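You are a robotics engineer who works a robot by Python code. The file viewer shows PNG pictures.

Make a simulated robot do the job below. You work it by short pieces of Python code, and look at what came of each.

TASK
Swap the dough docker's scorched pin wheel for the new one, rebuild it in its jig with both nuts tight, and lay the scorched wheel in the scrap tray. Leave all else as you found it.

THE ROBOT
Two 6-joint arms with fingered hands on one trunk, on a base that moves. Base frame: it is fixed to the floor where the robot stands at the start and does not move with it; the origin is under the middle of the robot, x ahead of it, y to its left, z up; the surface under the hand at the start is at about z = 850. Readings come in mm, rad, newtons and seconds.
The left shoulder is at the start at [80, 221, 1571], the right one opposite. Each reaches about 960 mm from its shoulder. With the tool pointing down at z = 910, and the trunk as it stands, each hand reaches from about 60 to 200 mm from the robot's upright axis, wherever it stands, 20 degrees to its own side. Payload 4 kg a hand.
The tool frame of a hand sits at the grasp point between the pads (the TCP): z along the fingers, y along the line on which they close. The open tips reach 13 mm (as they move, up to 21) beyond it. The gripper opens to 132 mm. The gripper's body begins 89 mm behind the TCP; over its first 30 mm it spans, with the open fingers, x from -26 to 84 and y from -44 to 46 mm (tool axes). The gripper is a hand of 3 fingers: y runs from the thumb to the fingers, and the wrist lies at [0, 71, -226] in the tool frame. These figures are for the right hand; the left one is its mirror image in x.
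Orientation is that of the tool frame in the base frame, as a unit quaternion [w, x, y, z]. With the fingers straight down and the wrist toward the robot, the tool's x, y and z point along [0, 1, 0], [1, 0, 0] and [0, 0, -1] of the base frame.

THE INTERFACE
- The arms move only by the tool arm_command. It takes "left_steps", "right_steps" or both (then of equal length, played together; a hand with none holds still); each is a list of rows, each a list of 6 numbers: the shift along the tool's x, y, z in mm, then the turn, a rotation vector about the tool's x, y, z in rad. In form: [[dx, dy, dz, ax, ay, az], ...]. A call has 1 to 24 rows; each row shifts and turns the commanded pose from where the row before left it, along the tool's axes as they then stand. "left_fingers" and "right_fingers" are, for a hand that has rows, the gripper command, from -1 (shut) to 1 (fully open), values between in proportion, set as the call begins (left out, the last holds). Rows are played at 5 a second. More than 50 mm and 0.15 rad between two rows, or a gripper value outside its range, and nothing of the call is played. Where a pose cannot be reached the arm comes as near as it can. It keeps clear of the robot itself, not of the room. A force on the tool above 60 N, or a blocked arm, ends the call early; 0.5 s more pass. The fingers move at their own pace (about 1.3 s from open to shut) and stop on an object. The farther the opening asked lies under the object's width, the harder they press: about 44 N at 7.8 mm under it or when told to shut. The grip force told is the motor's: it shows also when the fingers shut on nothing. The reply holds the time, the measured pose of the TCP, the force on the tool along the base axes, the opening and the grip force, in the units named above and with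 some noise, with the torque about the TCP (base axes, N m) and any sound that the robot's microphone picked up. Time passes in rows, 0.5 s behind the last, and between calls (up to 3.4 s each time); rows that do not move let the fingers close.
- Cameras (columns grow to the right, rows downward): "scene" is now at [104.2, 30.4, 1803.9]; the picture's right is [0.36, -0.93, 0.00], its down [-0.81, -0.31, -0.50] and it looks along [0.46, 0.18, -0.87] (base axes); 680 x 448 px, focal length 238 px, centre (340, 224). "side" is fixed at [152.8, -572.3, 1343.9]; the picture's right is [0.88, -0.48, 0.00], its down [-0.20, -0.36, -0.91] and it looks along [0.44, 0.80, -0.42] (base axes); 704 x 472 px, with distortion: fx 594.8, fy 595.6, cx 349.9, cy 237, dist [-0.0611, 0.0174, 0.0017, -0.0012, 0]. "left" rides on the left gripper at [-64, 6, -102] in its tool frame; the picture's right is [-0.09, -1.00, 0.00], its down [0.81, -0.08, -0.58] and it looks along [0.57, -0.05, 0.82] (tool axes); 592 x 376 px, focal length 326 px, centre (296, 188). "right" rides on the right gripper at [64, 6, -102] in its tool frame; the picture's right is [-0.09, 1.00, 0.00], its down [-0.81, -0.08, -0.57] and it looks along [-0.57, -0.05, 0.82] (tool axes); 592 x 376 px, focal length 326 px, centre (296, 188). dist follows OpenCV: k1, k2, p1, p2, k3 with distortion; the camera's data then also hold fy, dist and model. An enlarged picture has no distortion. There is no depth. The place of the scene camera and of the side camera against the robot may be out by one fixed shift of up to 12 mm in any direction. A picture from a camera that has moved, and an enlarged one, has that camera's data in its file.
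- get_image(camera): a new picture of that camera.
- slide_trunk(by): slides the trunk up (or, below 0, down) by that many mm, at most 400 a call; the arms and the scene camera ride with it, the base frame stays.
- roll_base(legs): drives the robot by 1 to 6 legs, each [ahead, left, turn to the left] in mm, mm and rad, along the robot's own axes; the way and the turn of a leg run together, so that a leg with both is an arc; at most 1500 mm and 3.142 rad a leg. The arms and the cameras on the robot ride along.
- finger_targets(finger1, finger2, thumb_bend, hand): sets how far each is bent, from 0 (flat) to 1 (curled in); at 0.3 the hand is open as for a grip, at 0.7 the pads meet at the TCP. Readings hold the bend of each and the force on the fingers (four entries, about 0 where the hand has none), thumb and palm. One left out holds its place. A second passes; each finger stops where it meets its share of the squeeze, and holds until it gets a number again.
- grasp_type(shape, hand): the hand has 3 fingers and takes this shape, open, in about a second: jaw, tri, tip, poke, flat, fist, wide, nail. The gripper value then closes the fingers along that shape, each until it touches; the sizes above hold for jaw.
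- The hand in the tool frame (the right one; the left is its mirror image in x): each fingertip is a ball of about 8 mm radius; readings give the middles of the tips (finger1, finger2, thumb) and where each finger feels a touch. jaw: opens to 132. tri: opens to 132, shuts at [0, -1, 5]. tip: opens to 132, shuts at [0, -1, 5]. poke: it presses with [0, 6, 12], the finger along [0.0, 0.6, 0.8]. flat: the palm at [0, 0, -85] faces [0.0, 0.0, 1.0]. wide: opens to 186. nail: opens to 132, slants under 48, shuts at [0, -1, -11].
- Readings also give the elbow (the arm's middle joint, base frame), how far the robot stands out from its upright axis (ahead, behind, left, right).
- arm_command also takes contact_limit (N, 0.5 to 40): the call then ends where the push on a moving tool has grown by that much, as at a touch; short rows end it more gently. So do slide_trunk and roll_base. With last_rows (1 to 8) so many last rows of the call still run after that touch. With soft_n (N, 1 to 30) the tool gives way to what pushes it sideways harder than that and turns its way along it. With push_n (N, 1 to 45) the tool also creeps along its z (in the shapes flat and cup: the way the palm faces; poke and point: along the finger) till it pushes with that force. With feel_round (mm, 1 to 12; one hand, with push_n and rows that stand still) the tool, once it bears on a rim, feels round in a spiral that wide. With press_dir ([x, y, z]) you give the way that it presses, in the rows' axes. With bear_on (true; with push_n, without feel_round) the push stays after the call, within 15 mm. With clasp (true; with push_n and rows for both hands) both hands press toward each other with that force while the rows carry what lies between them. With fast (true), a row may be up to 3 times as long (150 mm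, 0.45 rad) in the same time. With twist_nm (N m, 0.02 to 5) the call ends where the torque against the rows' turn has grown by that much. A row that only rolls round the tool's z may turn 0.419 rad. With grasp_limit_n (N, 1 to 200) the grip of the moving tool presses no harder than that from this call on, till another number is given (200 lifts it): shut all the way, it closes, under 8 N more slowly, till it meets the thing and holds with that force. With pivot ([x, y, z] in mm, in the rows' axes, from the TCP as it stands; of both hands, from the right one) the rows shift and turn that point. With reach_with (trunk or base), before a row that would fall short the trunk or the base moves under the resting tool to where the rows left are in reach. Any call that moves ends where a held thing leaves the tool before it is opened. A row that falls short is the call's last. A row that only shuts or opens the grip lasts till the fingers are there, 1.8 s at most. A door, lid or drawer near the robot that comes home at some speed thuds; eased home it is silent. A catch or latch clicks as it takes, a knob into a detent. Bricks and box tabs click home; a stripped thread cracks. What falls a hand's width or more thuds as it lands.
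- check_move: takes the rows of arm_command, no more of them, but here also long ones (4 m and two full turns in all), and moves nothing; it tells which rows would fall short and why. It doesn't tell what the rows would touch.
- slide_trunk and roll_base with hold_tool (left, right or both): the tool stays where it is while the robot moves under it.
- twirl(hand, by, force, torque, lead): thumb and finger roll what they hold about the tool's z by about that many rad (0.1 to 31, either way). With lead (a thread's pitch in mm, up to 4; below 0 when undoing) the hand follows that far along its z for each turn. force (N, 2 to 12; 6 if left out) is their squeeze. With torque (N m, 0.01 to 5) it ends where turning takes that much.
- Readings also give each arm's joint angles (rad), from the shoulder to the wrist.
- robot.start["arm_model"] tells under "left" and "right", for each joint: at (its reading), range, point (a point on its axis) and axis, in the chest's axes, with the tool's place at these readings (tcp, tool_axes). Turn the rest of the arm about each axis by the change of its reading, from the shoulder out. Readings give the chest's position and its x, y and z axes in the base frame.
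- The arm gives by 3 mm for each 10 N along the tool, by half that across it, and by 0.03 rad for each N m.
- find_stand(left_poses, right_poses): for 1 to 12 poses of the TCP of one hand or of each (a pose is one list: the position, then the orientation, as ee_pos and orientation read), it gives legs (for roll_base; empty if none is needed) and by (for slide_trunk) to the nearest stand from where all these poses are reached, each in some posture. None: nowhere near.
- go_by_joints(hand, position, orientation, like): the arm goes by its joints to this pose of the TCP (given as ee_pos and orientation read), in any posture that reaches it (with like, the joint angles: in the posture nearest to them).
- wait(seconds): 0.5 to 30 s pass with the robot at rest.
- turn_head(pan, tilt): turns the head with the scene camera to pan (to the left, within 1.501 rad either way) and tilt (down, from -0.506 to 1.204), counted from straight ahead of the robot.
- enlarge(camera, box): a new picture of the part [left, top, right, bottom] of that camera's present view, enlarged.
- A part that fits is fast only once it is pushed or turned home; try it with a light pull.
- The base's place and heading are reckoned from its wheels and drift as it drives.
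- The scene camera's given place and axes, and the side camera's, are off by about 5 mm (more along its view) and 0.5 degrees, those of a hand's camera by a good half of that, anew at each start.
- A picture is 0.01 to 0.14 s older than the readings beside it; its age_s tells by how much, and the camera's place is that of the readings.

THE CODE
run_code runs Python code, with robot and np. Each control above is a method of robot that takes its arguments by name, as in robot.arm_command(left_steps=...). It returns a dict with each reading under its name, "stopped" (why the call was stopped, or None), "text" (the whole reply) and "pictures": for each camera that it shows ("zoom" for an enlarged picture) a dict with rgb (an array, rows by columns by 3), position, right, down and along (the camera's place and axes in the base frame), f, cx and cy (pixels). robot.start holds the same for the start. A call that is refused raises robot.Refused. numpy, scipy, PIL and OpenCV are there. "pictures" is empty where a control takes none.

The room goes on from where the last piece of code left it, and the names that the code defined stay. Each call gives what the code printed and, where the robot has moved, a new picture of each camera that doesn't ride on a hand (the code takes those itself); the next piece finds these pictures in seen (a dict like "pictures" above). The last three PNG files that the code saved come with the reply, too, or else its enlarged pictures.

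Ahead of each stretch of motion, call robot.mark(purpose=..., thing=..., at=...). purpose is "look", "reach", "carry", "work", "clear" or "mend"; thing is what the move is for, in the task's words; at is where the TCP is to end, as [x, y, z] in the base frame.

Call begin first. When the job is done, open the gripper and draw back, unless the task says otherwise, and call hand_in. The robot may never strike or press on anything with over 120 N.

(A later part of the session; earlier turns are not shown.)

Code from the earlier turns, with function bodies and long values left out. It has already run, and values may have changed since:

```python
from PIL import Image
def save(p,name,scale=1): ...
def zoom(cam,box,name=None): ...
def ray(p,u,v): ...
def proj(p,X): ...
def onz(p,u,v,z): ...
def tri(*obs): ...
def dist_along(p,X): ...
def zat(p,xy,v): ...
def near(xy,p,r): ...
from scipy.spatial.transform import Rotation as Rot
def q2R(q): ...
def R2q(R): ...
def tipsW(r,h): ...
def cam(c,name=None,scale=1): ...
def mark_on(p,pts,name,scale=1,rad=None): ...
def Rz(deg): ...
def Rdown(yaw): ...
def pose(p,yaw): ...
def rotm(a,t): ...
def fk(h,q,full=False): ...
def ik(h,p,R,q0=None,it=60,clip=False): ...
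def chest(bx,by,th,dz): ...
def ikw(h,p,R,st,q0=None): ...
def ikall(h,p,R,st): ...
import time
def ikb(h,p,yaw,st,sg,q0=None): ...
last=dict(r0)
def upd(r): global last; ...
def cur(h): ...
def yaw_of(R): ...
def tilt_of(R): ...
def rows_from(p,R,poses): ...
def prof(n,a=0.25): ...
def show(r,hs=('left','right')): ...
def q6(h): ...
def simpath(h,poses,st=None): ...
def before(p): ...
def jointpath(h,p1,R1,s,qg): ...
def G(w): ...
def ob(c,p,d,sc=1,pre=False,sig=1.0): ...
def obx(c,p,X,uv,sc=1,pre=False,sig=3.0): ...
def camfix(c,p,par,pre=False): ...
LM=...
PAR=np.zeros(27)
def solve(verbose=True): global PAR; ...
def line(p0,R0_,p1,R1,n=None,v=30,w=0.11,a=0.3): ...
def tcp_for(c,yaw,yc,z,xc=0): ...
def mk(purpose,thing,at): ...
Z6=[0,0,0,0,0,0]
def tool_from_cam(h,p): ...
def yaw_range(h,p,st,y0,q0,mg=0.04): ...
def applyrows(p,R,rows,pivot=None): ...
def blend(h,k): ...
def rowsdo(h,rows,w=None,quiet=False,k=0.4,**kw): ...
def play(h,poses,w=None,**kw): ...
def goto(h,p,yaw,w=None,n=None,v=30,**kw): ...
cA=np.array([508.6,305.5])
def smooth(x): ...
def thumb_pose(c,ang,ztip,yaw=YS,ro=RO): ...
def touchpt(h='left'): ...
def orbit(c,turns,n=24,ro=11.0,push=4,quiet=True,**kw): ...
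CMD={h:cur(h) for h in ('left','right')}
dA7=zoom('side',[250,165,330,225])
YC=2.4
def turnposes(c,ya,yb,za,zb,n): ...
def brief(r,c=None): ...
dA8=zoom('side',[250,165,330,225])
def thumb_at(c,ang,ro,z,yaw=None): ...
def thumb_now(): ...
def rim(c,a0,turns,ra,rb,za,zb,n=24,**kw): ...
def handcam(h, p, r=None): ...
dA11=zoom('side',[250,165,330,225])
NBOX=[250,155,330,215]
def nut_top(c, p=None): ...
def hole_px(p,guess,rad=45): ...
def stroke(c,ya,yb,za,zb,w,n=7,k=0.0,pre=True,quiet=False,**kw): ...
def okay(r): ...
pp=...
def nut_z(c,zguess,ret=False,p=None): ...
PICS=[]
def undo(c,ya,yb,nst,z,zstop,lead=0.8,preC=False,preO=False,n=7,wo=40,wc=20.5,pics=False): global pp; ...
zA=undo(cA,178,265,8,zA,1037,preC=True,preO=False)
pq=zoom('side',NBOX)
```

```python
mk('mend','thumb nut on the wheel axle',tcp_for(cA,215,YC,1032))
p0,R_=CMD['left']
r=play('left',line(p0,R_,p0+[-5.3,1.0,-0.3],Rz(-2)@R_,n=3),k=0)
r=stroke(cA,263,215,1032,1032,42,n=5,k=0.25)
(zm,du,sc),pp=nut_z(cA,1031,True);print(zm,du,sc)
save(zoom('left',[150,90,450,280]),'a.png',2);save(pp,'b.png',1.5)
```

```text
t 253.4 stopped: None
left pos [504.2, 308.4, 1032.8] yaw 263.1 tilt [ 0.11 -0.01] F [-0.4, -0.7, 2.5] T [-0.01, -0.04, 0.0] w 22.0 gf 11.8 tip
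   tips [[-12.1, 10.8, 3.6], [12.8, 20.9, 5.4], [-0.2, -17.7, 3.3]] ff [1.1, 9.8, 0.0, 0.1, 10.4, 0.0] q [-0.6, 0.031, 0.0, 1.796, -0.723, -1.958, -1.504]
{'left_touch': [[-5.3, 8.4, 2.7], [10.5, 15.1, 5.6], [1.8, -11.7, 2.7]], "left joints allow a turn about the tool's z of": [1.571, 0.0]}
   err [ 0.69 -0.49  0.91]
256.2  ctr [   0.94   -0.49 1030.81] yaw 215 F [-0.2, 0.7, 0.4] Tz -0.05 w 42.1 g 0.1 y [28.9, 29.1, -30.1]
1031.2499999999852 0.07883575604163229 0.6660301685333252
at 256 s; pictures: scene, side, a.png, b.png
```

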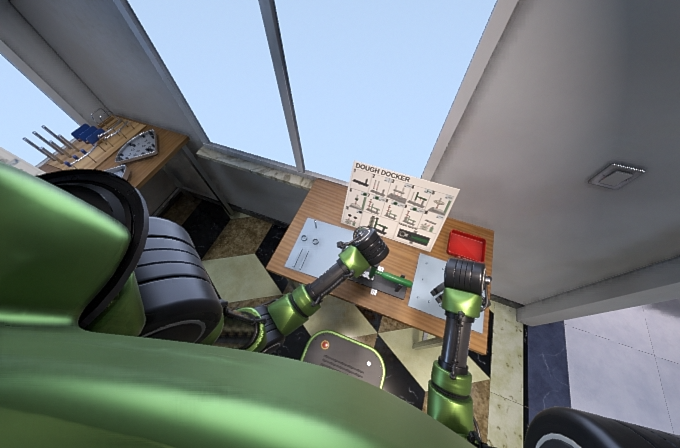

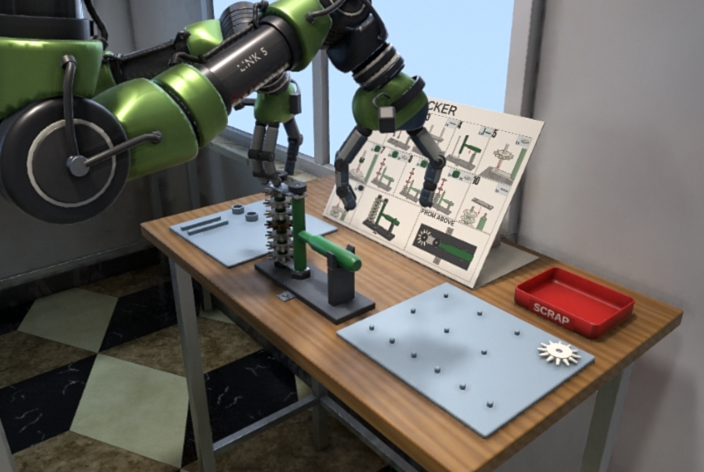

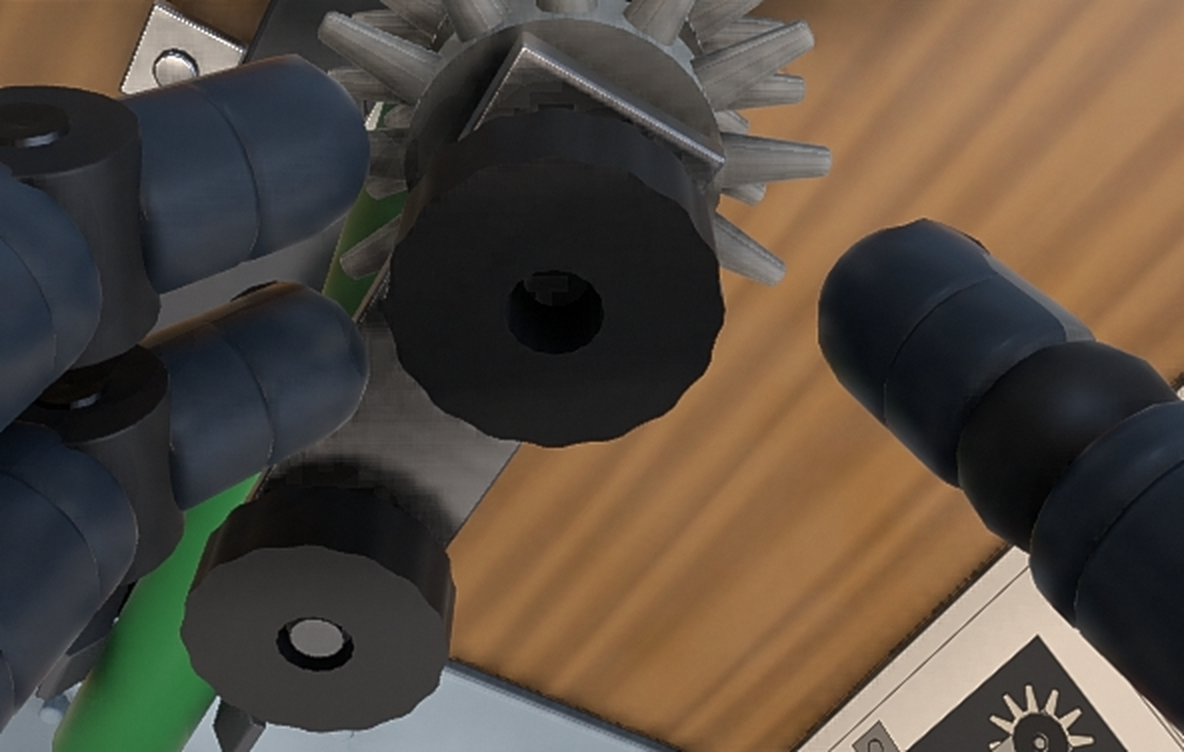

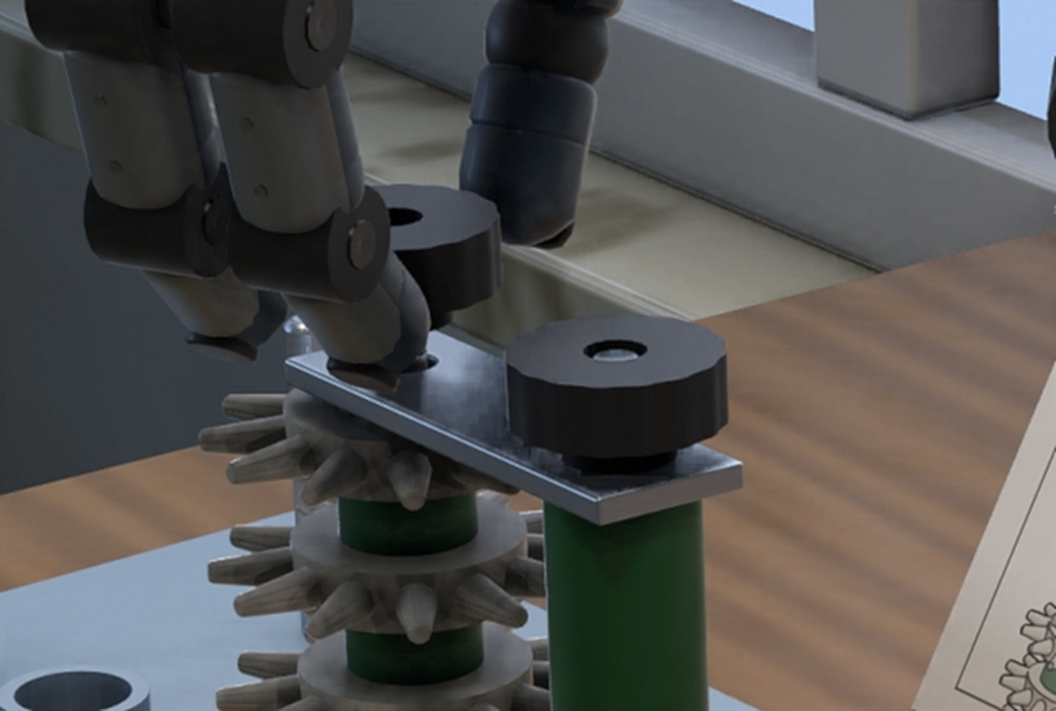

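```python
mk('work','thumb nut on the wheel axle',tcp_for(cA,215,YC,1034.5))
p=tcp_for(cA,215,YC,1032.0);R=Rdown(215)
r=play('left',[(p,R),(p,R)],k=0.3,quiet=True)
r=rowsdo('left',[Z6,Z6,[0,0,-1.2,0,0,0],[0,0,-1.3,0,0,0],Z6,Z6],w=21,k=0)
pq=zoom('side',NBOX)
Image.fromarray(np.hstack([pp['rgb'],pq['rgb']]).astype(np.uint8)).save('b.png')
save(zoom('left',[150,90,450,280]),'a.png',2)
```

```text
t 259.0 stopped: None
left pos [512.8, 306.7, 1034.4] yaw 214.8 tilt [ 0.1  -0.05] F [0.4, 0.5, -0.2] T [0.02, -0.03, -0.02] w 24.9 gf 21.1 tip
   tips [[-12.0, 18.6, 4.5], [11.6, 19.0, 4.8], [-0.5, -18.5, 2.3]] ff [11.1, 10.3, 0.0, 0.1, 20.0, 0.1] q [-0.578, -0.098, 0.0, 1.944, -0.583, -1.447, -2.178]
{'left_mean force': [-0.57, 0.14, -0.28], 'left_touch': [[-8.2, 14.9, 4.1], [7.6, 14.7, 5.2], [1.3, -12.2, 2.7]], 'right_mean force': [0.33, -0.32, -0.17], "left joints allow a turn about the tool's z of": [0.698, -0.873]}
   err [2.05 0.21 0.14]
at 259 s; pictures: scene, side, b.png, a.png
```

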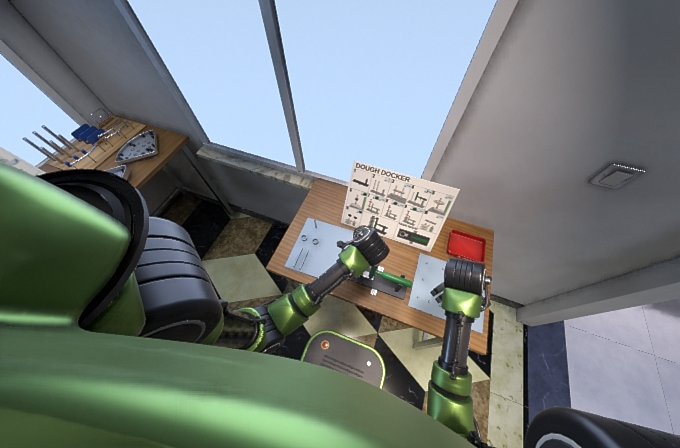

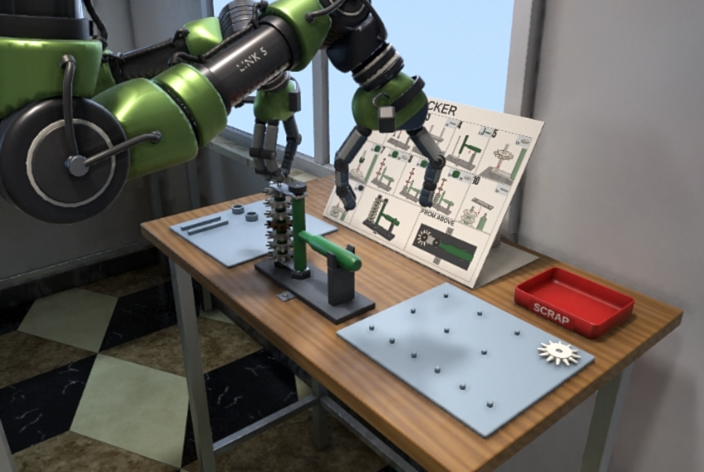

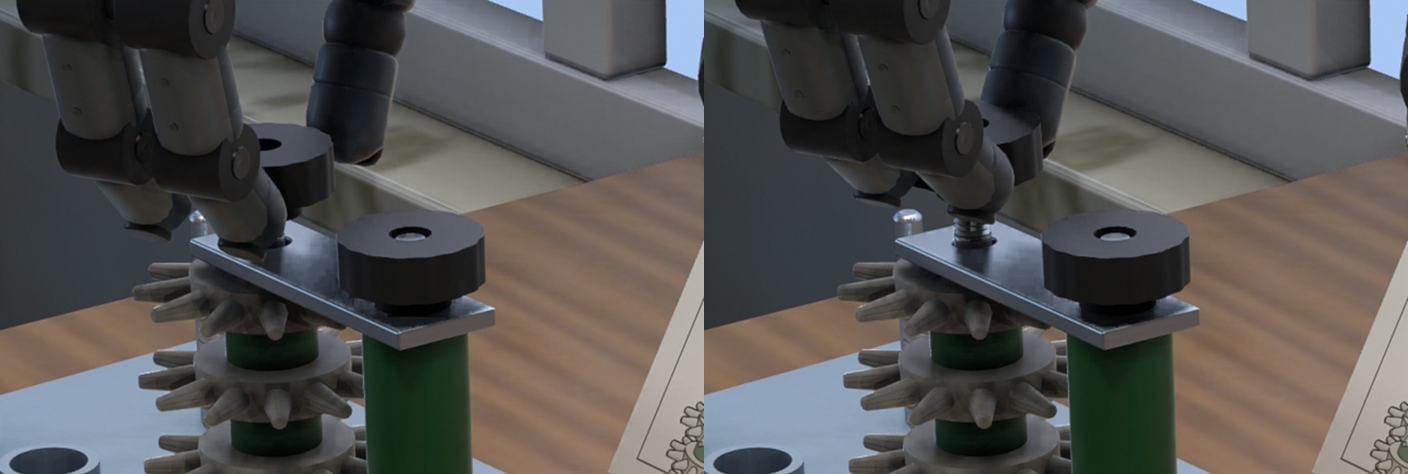

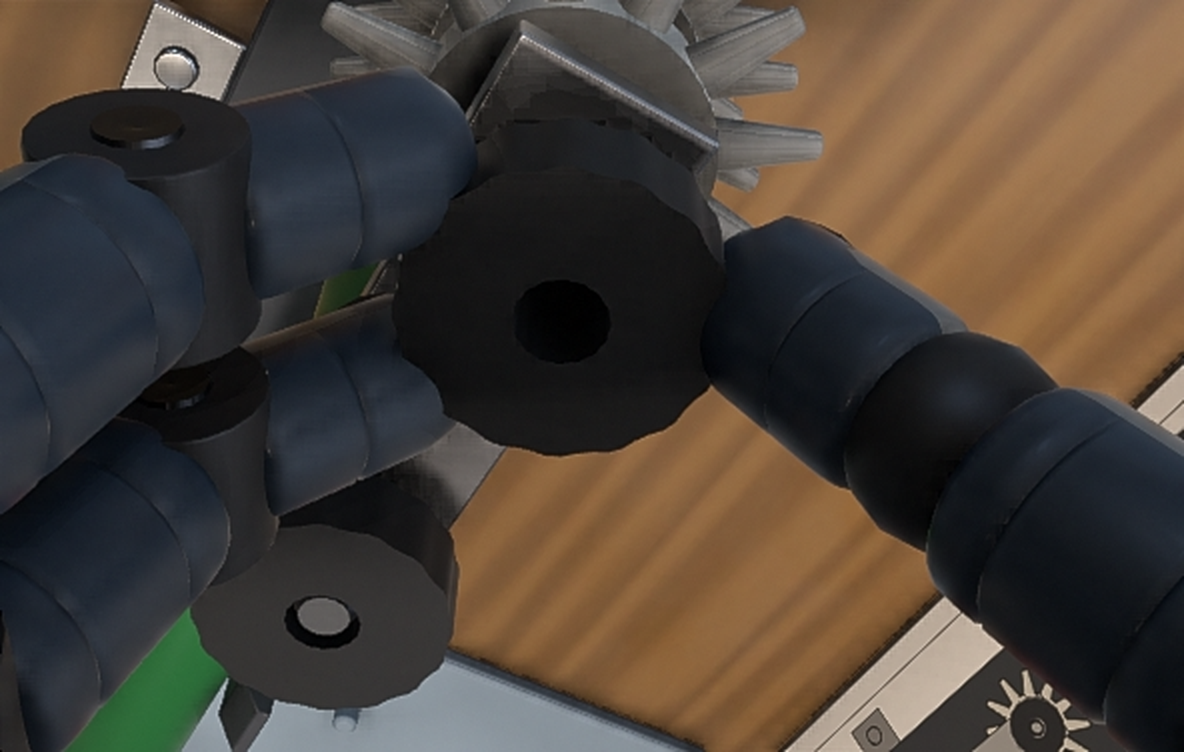

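```python
def minjerk(n): t=np.arange(1,n+1)/n;return 0.5*(10*t**3-15*t**4+6*t**5)+0.5*(3*t**2-2*t**3)
def curve(pts,n,R_a,R_b,rad=40,rot=(0.1,0.9),timing=None):
    # polyline with rounded corners, smooth timing; the turn is spread over part of the way
    pts=[np.array(p,float) for p in pts];S=[pts[0]]
    for i in range(1,len(pts)-1):
        a,b,c=pts[i-1],pts[i],pts[i+1];la,lc=np.linalg.norm(a-b),np.linalg.norm(c-b)
        ra,rc=(rad[i-1] if not np.isscalar(rad) else (rad,rad))
        ra=min(ra,la*(1 if i==1 else .5));rc=min(rc,lc*(1 if i==len(pts)-2 else .5))
        u=b+(a-b)/la*ra;w=b+(c-b)/lc*rc
        S+=[(1-t)**2*u+2*t*(1-t)*b+t*t*w for t in np.linspace(0,1,20)]
    S=np.array(S+[pts[-1]]);d=np.r_[0,np.cumsum(np.linalg.norm(np.diff(S,axis=0),axis=1)+1e-9)]
    rv=Rot.from_matrix(R_b@R_a.T).as_rotvec();out=[]
    for x in (minjerk(n) if timing is None else timing):
        p=np.array([np.interp(x*d[-1],d,S[:,k]) for k in range(3)]);f=np.clip((x-rot[0])/(rot[1]-rot[0]),0,1)
        out.append((p,Rot.from_rotvec(rv*f).as_matrix()@R_a))
    return out
def limits(h,poses):
    rw=np.array(rows_from(*CMD[h],poses));o=simpath(h,poses)
    return round(np.linalg.norm(rw[:,:3],axis=1).max(),1),round(np.linalg.norm(rw[:,3:],axis=1).max(),3),round(min(x[2] for x in o),2),round(max(x[1] for x in o),4)
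def hc(h,p): return camfix(h,handcam(h,p),PAR)
p0,R_=CMD['left'];pe=tcp_for(LM['c1'],245,YC,912)
poses=curve([p0,np.r_[p0[:2],1066],np.r_[pe[:2],1040],pe],20,R_,Rdown(245),rad=[(15,60),(150,110)])
print(limits('left',poses));print(np.array([p for p,R in poses])[:9])
mk('carry','thumb nut on the wheel axle',tcp_for(LM['c1'],245,YC,881))
r=play('left',poses+[poses[-1]]*2,k=0.5)
hc1=zoom('left',[170,20,430,230]);mark_on(hc('left',hc1),[LM['c1'],LM['c2']],'a.png',2,11)
dc1=zoom('side',[205,165,285,230]);save(dc1,'b.png',1.5)
```

```text
(np.float64(33.0), np.float64(0.055), np.float64(0.52), np.float64(0.0001))
[[ 510.75  306.49 1035.91]
 [ 510.75  306.49 1041.44]
 [ 510.76  306.54 1051.42]
 [ 511.28  317.13 1060.02]
 [ 512.21  336.19 1061.97]
 [ 513.36  359.57 1061.1 ]
 [ 514.69  386.51 1058.69]
 [ 516.15  416.3  1055.96]
 [ 517.71  448.09 1053.06]]
t 263.5 stopped: None
left pos [524.8, 591.1, 912.8] yaw 244.9 tilt [0.14 0.09] F [0.7, 0.0, 0.2] T [-0.01, 0.0, -0.02] w 24.2 gf 19.2 tip
   tips [[-12.1, 19.1, 4.3], [11.6, 19.0, 4.8], [0.2, -18.1, 3.3]] ff [9.1, 8.7, 0.0, 0.0, 16.6, 0.1] q [0.166, 0.007, 0.0, 1.477, -0.567, -1.023, -2.166]
{'left_mean force': [-0.06, 0.23, -0.05], 'left_touch': [[-8.5, 15.1, 4.6], [7.2, 13.2, 5.4], [0.7, -11.9, 2.7]], 'right_mean force': [-0.15, 0.01, 0.21], "left joints allow a turn about the tool's z of": [0.524, -1.92]}
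   err [0.07 0.2  0.8 ]
at 264 s; pictures: scene, side, a.png, b.png
```

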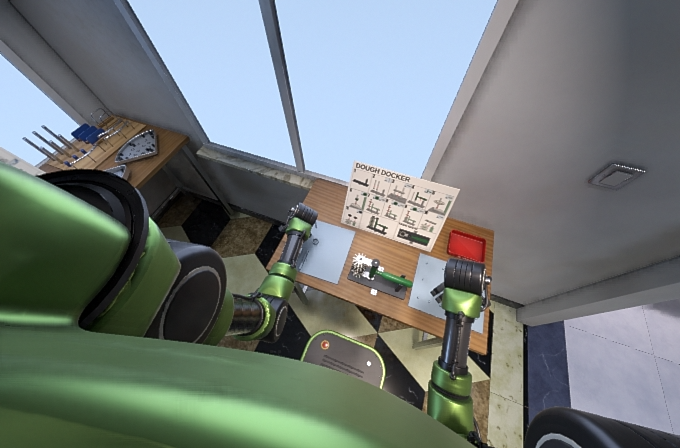

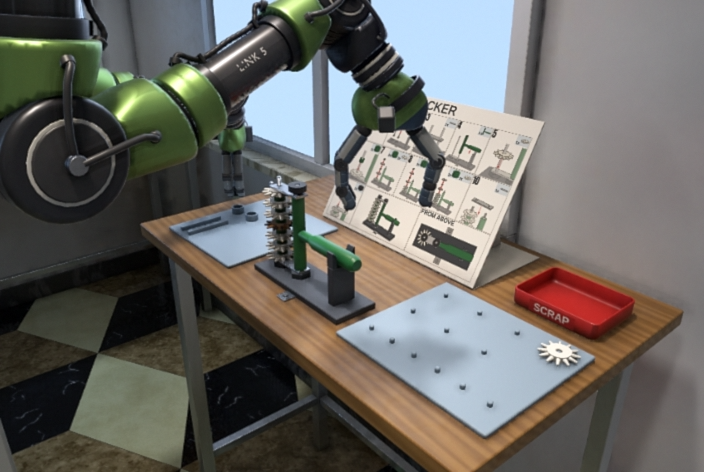

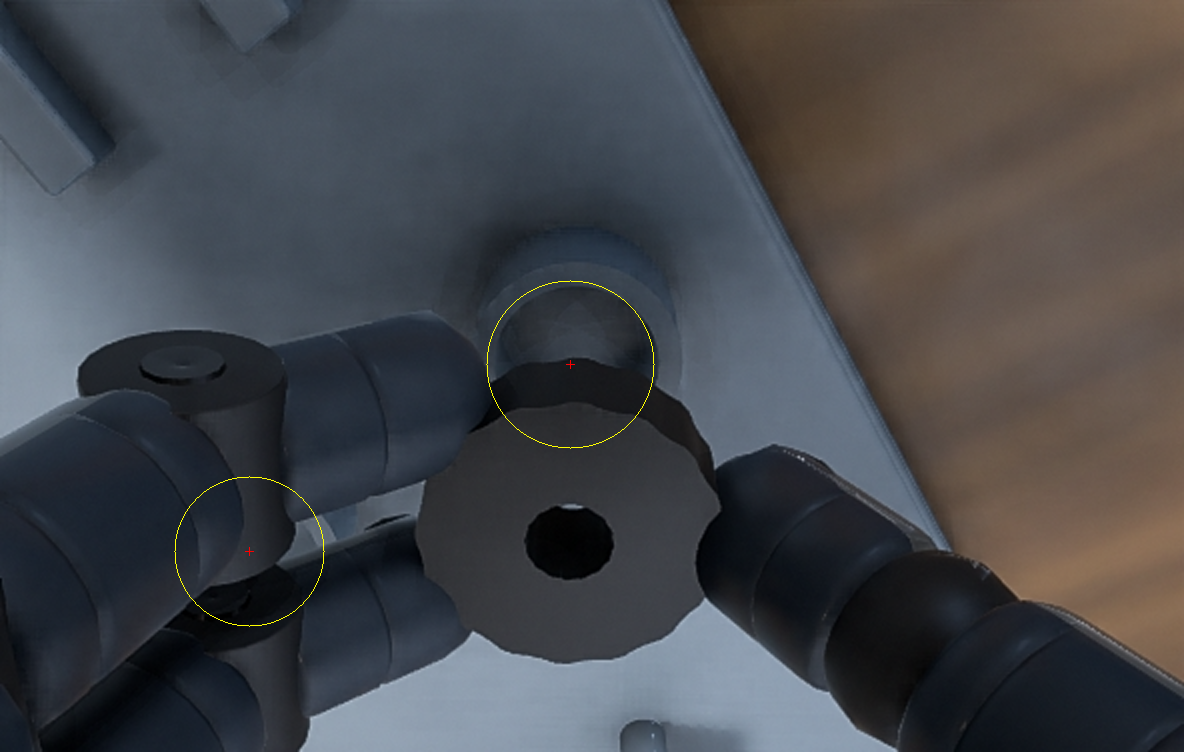

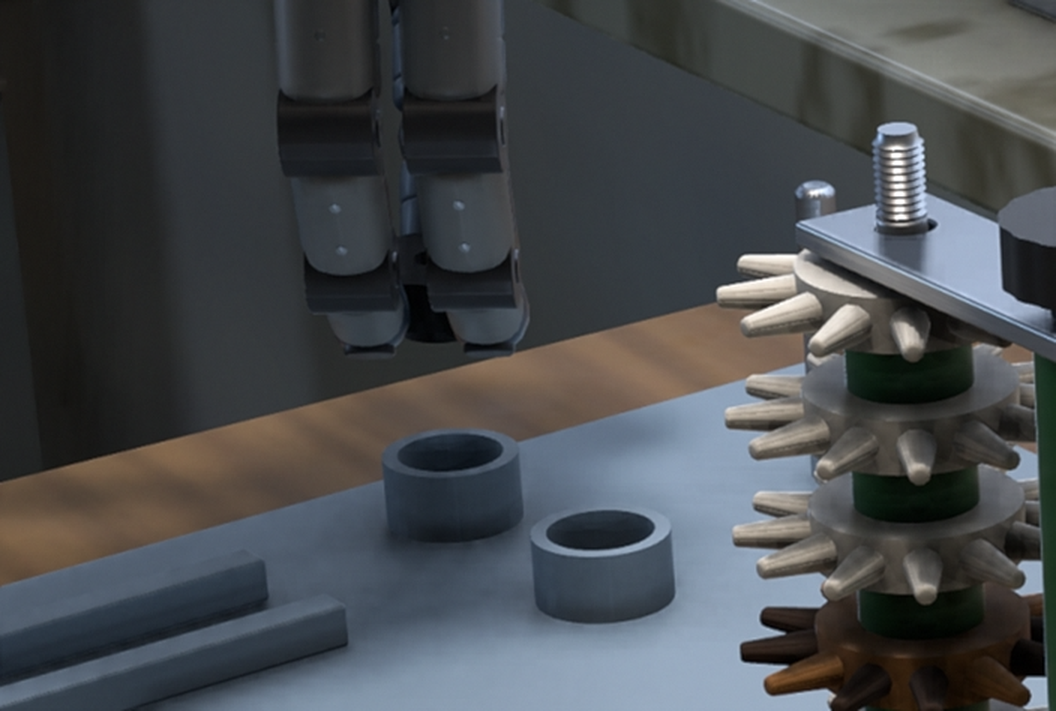

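```python
X,e=tri((hc('left',hc1),579/2,359/2),(camfix('side',dc1,PAR),452/1.5,450/1.5));print(X,e)
c1=X.copy();c2=LM['c2']+(X-LM['c1']);print(c2)
def in_tool(h,p,u,v,zt):
    q=hc(h,p);o,d=ray(q,u,v);pt,R=cur(h);o=R.T@(o-pt);d=R.T@d;return o+d*(zt-o[2])/d[2]
print('nut in tool',in_tool('left',hc1,569/2,542/2,0))
p=tcp_for(c1,245,YC,c1[2]+9.2-1.0)
mk('carry','thumb nut on the wheel axle',p)
r=play('left',line(*CMD['left'],p,Rdown(245),n=8,a=0.35),contact_limit=3,k=0.3)
save(zoom('side',[205,175,285,230]),'b.png',1.5)
```

```text
[524.03 590.01 870.31] [0.18, 0.18]
[535.61 536.08 870.27]
nut in tool [ 0.73  2.36 -0.  ]
t 266.1 stopped: stopped in row 8 (left hand): the force on the tool changed by as much as was asked; the commanded pose now lies on the row's line, as far along as the tool got
left pos [524.3, 592.1, 880.3] yaw 244.9 tilt [0.14 0.09] F [-0.4, 0.9, 1.3] T [-0.01, -0.02, -0.03] w 24.6 gf 20.1 tip
   tips [[-12.3, 18.2, 3.9], [11.7, 18.2, 3.1], [0.0, -19.2, 3.0]] ff [10.1, 9.7, 0.1, 0.0, 18.5, 0.0] q [0.168, 0.03, 0.0, 1.356, -0.602, -0.942, -2.103]
{'left_touch': [[-8.6, 14.5, 4.2], [8.3, 13.9, 3.9], [0.9, -12.5, 3.0]], "left joints allow a turn about the tool's z of": [0.524, -5.411], 'stopped in row 8 (left hand)': "the force on the tool changed by as much as was asked; the commanded pose now lies on the row's line, as far along as the tool got"}
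   err [-0.74 -0.09  1.79]
at 266 s; pictures: scene, side, b.png
```

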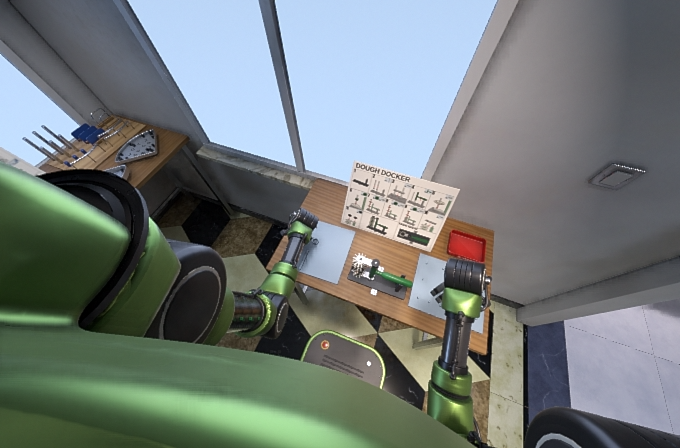

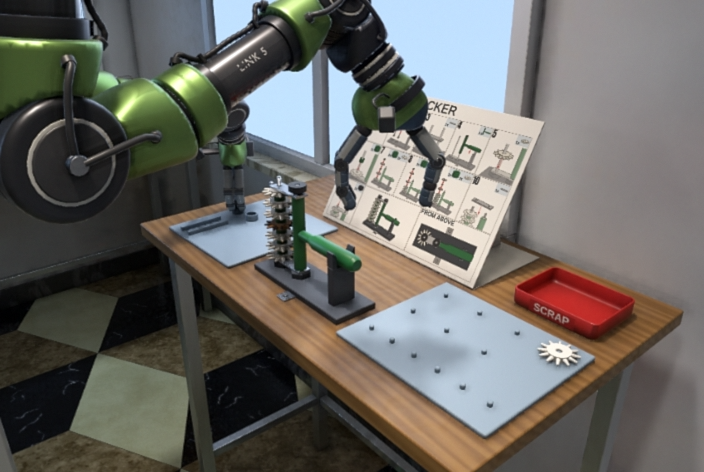

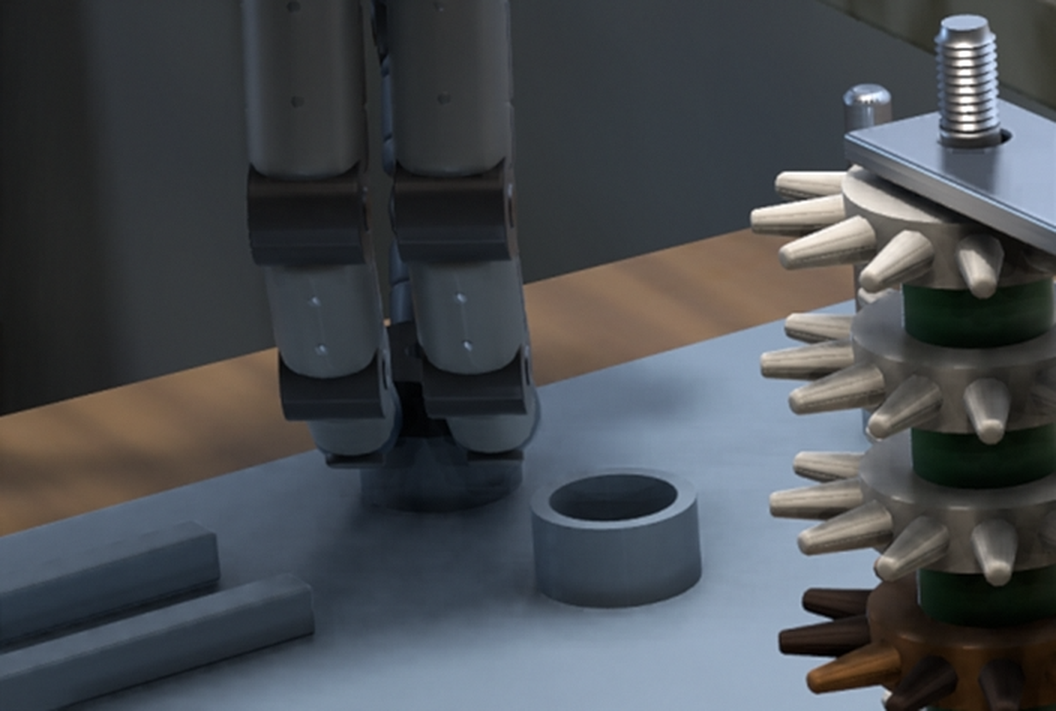

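```python
REST={'nutA':cur('left')}
cB=np.array([518.3,250.7])
p0,R_=CMD['left'];pe=tcp_for(cB,174,YC,1027.3)
mk('reach','thumb nut on the handle bolt',pe)
poses=curve([p0,np.r_[p0[:2],1045],np.r_[pe[:2],1075],pe],21,R_,Rdown(174),rad=[(120,130),(70,28)],rot=(0.25,0.93))
print(limits('left',poses));print(np.array([p for p,R in poses])[8:])
r=play('left',[(p0,R_)]+poses+[poses[-1]],w=42,k=0.5)
save(zoom('left',[150,90,450,280]),'a.png',2)
(zm,du,sc),pp=nut_z(cB,1026.3,True);print(zm,du,sc)
save(zoom('side',[205,175,335,260]),'b.png',1.5)
```

```text
(np.float64(39.8), np.float64(0.146), np.float64(0.15), np.float64(0.0001))
[[ 523.58  524.11 1041.78]
 [ 523.18  486.64 1053.07]
 [ 522.77  447.13 1057.73]
 [ 522.35  408.05 1061.16]
 [ 521.96  370.61 1064.45]
 [ 521.59  335.85 1067.5 ]
 [ 521.26  304.66 1069.83]
 [ 520.98  277.82 1068.68]
 [ 520.76  257.4  1061.28]
 [ 520.69  250.45 1046.8 ]
 [ 520.69  250.45 1035.47]
 [ 520.69  250.45 1029.18]
 [ 520.69  250.45 1027.3 ]]
t 271.7 stopped: None
left pos [522.0, 251.0, 1027.5] yaw 174.2 tilt [-0.34 -0.31] F [0.5, 0.0, -0.9] T [0.0, 0.0, 0.01] w 41.2 gf 0.1 tip
   tips [[-11.9, 28.4, 4.7], [11.7, 29.7, 6.7], [0.7, -30.2, 4.8]] ff [0.0, 0.1, 0.0, 0.1, 0.1, 0.1] q [-0.597, -0.094, 0.0, 1.922, -0.215, -1.166, -2.805]
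{"left joints allow a turn about the tool's z of": [0.0, -1.571]}
   err [1.31 0.55 0.2 ]
1026.7499999999893 -0.04488821001280121 0.7182102203369141
at 272 s; pictures: scene, side, a.png, b.png
```

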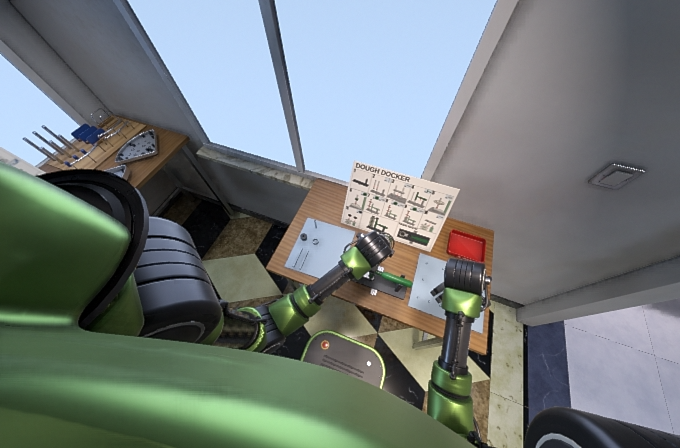

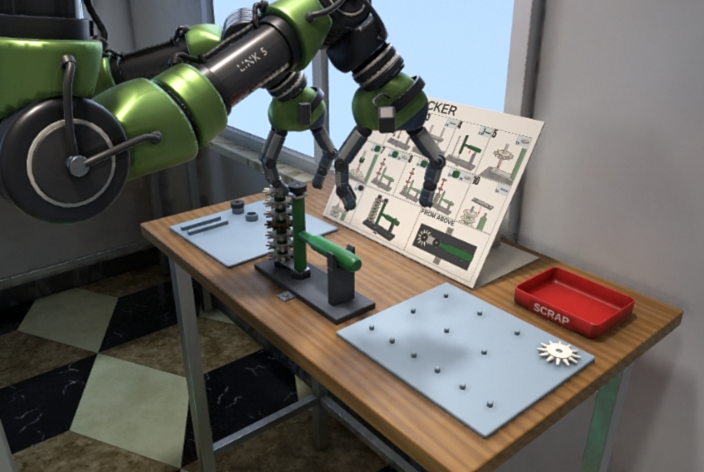

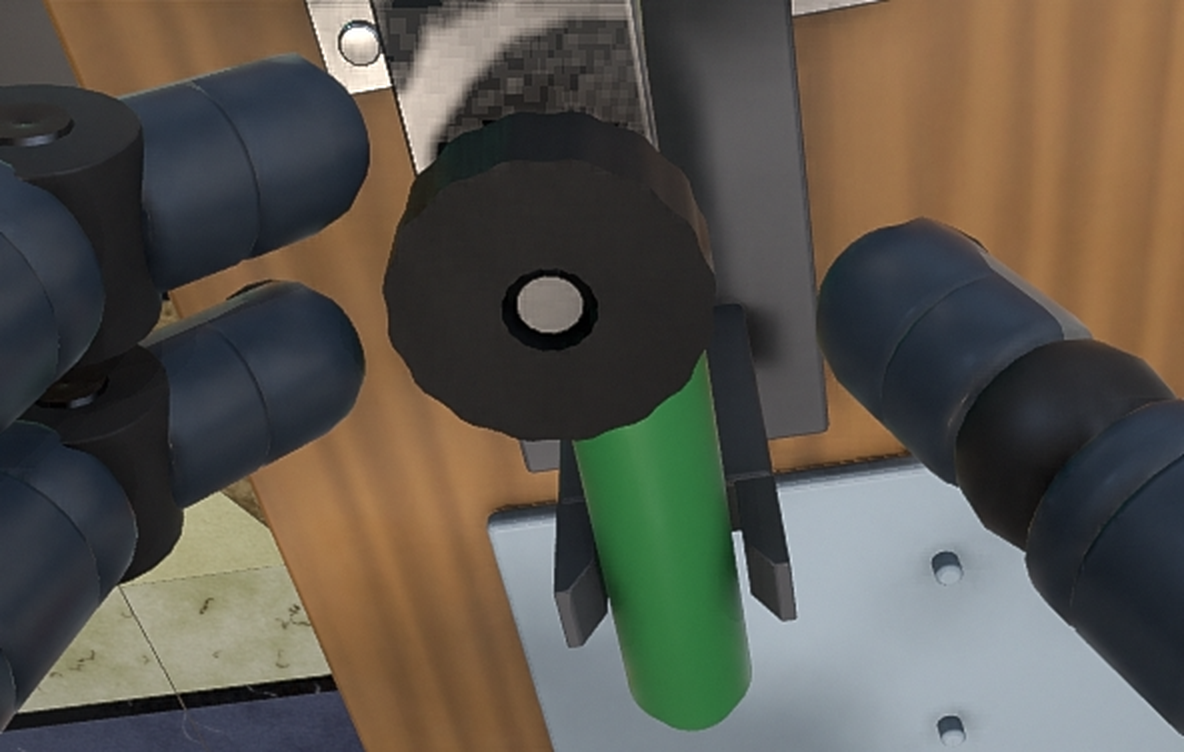

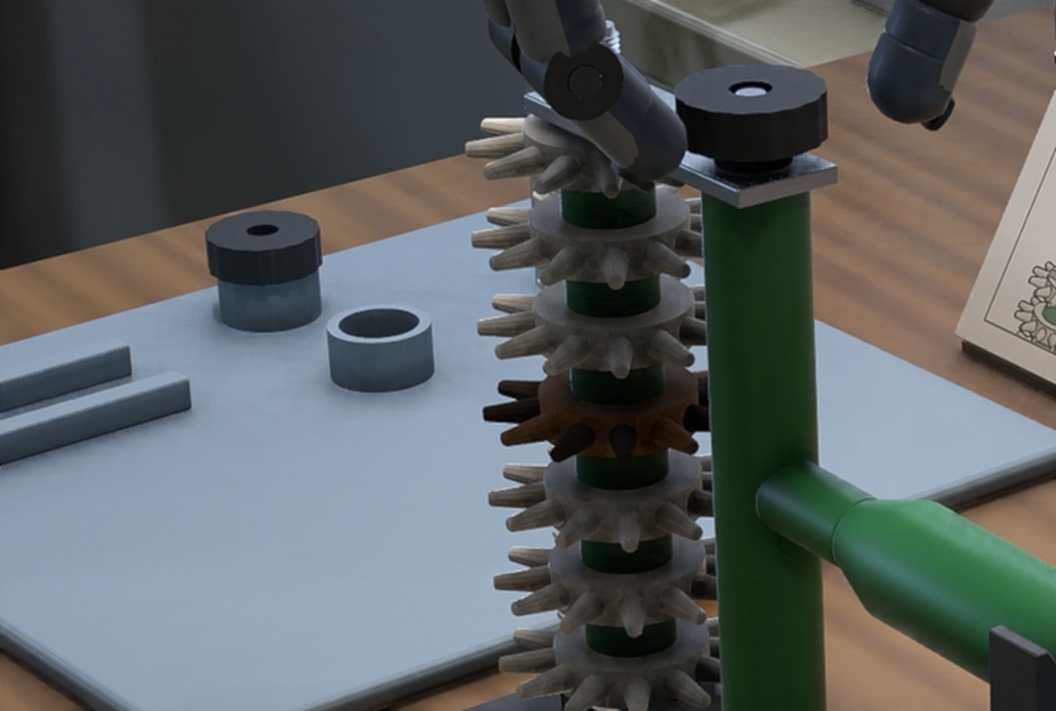

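```python
hB=zoom('left',[150,90,450,280]);nb=in_tool('left',hB,550/2,309/2,1.0);print('nut in tool',nb,cur('left')[0]+cur('left')[1]@nb)
cB=np.array([518.3,251.3])
mk('work','thumb nut on the handle bolt',tcp_for(cB,250,YC,1027.5))
p=tcp_for(cB,174,YC,1027.0)
r=play('left',[(p,Rdown(174))],quiet=True,k=0.2)
rows=[Z6,Z6]+rows_from(*CMD['left'],turnposes(cB,174,250,1027.0,1027.1,14))
r=rowsdo('left',rows,w=10,k=0,twist_nm=0.6)
save(zoom('left',[150,90,450,280]),'a.png',2);save(zoom('side',NBOX),'b.png',1.5)
```

```text
nut in tool [0.07 3.99 1.  ] [ 518.02  251.33 1026.52]
t 277.2 stopped: None
left pos [519.9, 253.6, 1028.3] yaw 250.0 tilt [-0.15 -0.21] F [-0.6, -1.0, -0.1] T [-0.11, 0.06, 0.01] w 21.9 gf 44.3 tip
   tips [[-12.3, 17.7, 4.9], [11.9, 19.0, 4.7], [-0.1, -17.3, 3.3]] ff [24.0, 23.3, 0.0, 0.1, 42.8, 0.1] q [-0.712, 0.089, 0.0, 1.717, -0.717, -1.866, -1.583]
{'left_touch': [[-9.1, 13.8, 5.1], [9.3, 14.7, 5.0], [-0.3, -11.0, 2.7]], "left joints allow a turn about the tool's z of": [1.396, -0.175]}
   err [0.78 0.04 1.2 ]
at 277 s; pictures: scene, side, a.png, b.png
```

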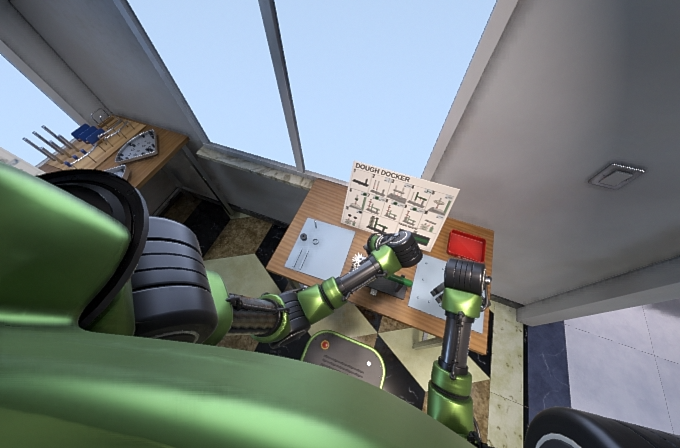

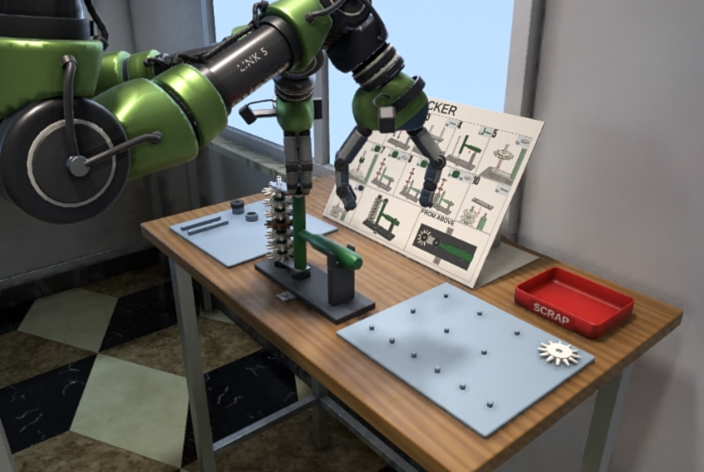

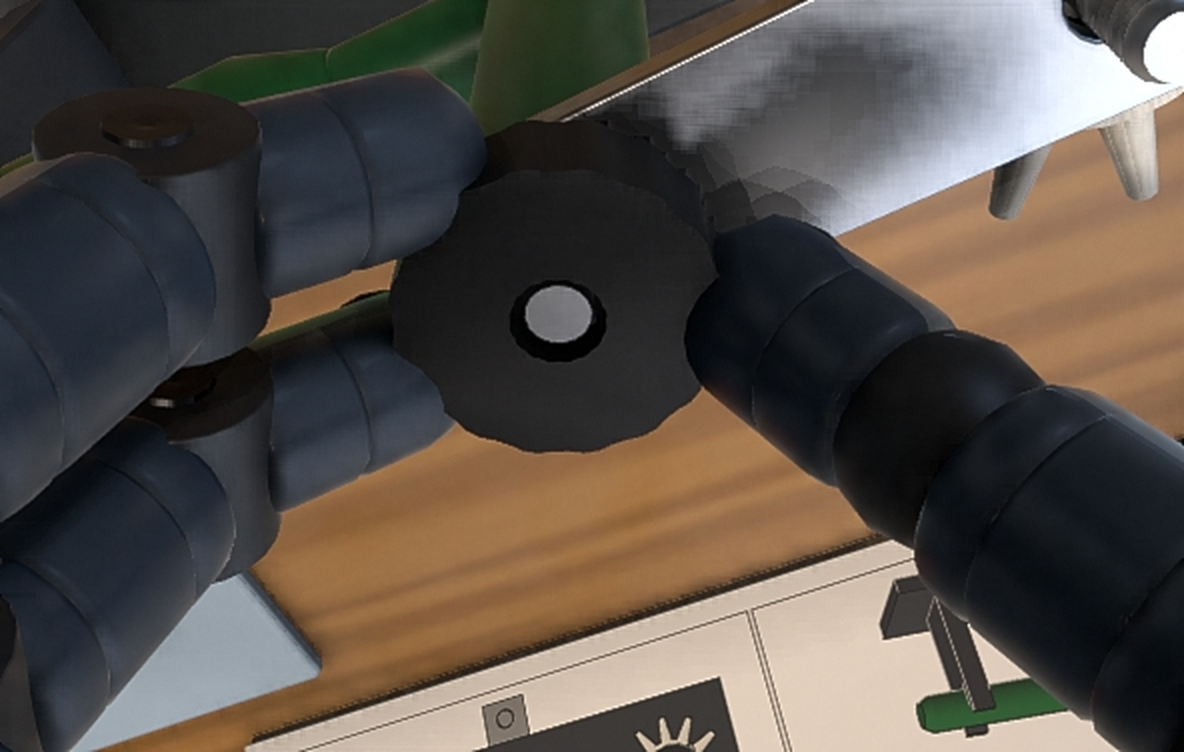

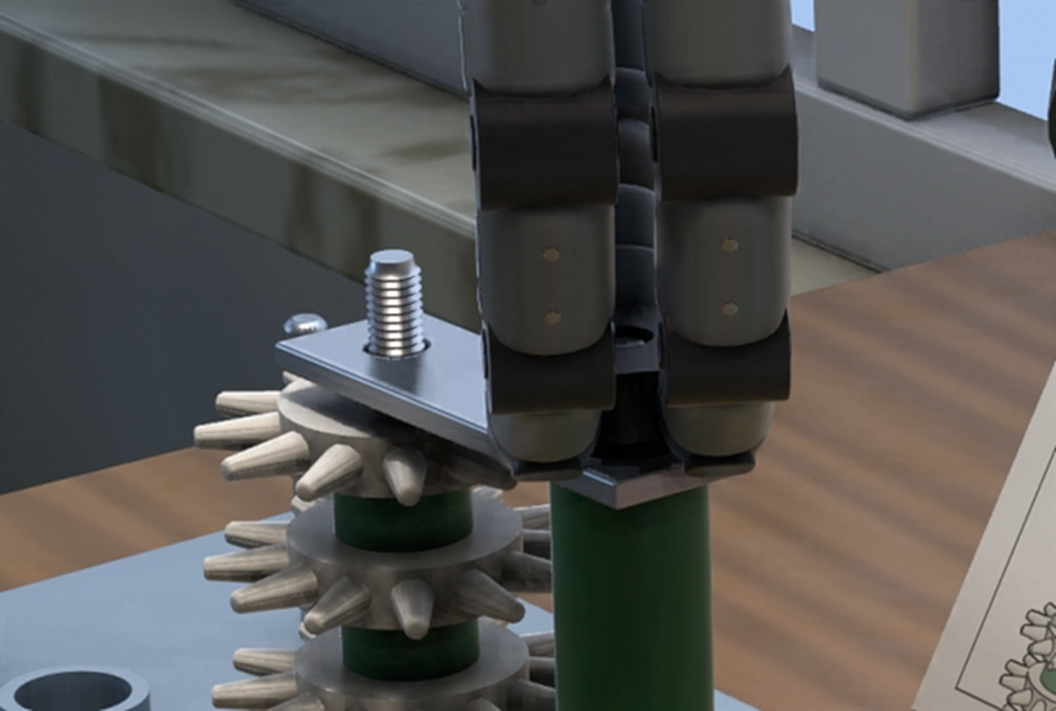

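```python
def undo(c,ya,yb,nst,z,zstop,n=8,wo=40,wc=20.5):
    global pp
    t0=time.time()
    for i in range(nst):
        zh=z+1.0
        r=stroke(c,ya,yb,zh,zh-0.5,wc,n=n)
        if not okay(r): print('CHECK');return z
        r=stroke(c,yb,ya,zh-0.5,zh+0.3,wo,k=0.2,quiet=True,n=n)
        (zm,du,sc),pp=nut_z(c,z+0.3,True);print('   nut top %.2f side %.1f score %.2f'%(zm,du,sc))
        if not okay(r) or sc<0.55 or abs(du)>2.5 or abs(zm-z-0.3)>1.2: print('CHECK');return z
        z=zm
        if z>zstop: break
    print('wall',time.time()-t0);return z
mk('work','thumb nut on the handle bolt',tcp_for(cB,256,YC,1030))
r=stroke(cB,250,174,1027.1,1027.6,40,k=0.2,n=8)
(zB,du,sc),pp=nut_z(cB,1026.9,True);print(zB,du,sc)
zB=undo(cB,174,256,7,zB,1031.2)
save(pp,'b.png',1.5)
```

```text
281.2  ctr [   0.31   -0.75 1027.79] yaw 174 F [0.1, 0.4, 0.5] Tz 0.01 w 39.4 g 0.1 y [27.9, 28.2, -29.1]
1026.7999999999893 0.43166848582931866 0.780760645866394
284.1  ctr [   0.71    0.57 1028.59] yaw 256 F [-0.7, -0.8, 0.2] Tz -0.04 w 24.9 g 16.8 y [19.0, 19.2, -18.8]
   nut top 1027.00 side 0.2 score 0.85
290.2  ctr [   0.12   -0.93 1026.3 ] yaw 256 F [0.6, -0.7, 1.4] Tz -0.04 w 24.1 g 21.5 y [17.5, 17.9, -18.8]
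   nut top 1027.20 side 0.2 score 0.91
296.5  ctr [   0.02   -0.63 1026.61] yaw 256 F [0.4, -0.5, 1.3] Tz -0.07 w 24.9 g 24.6 y [17.2, 18.3, -18.2]
   nut top 1027.45 side 0.2 score 0.94
302.6  ctr [   0.13   -0.73 1027.41] yaw 256 F [0.0, 0.5, 0.4] Tz -0.01 w 25.8 g 30.1 y [19.2, 17.9, -17.4]
   nut top 1027.70 side 0.3 score 0.97
308.8  ctr [   0.82   -1.03 1027.11] yaw 256 F [-0.6, -0.7, -0.2] Tz -0.02 w 24.2 g 17.1 y [16.7, 18.9, -18.9]
   nut top 1027.90 side 0.3 score 0.98
315.1  ctr [  -0.19   -1.63 1028.2 ] yaw 256 F [-0.7, -1.1, -0.8] Tz -0.02 w 23.0 g 13.3 y [18.6, 19.1, -18.3]
   nut top 1028.20 side 0.3 score 0.98
321.2  ctr [  -0.89   -2.03 1027.9 ] yaw 256 F [0.7, -2.3, 1.3] Tz 0.0 w 24.9 g 19.2 y [19.5, 18.5, -17.9]
   nut top 1028.50 side 0.3 score 0.99
wall 321.8143541812897
at 324 s; pictures: scene, side, b.png
```

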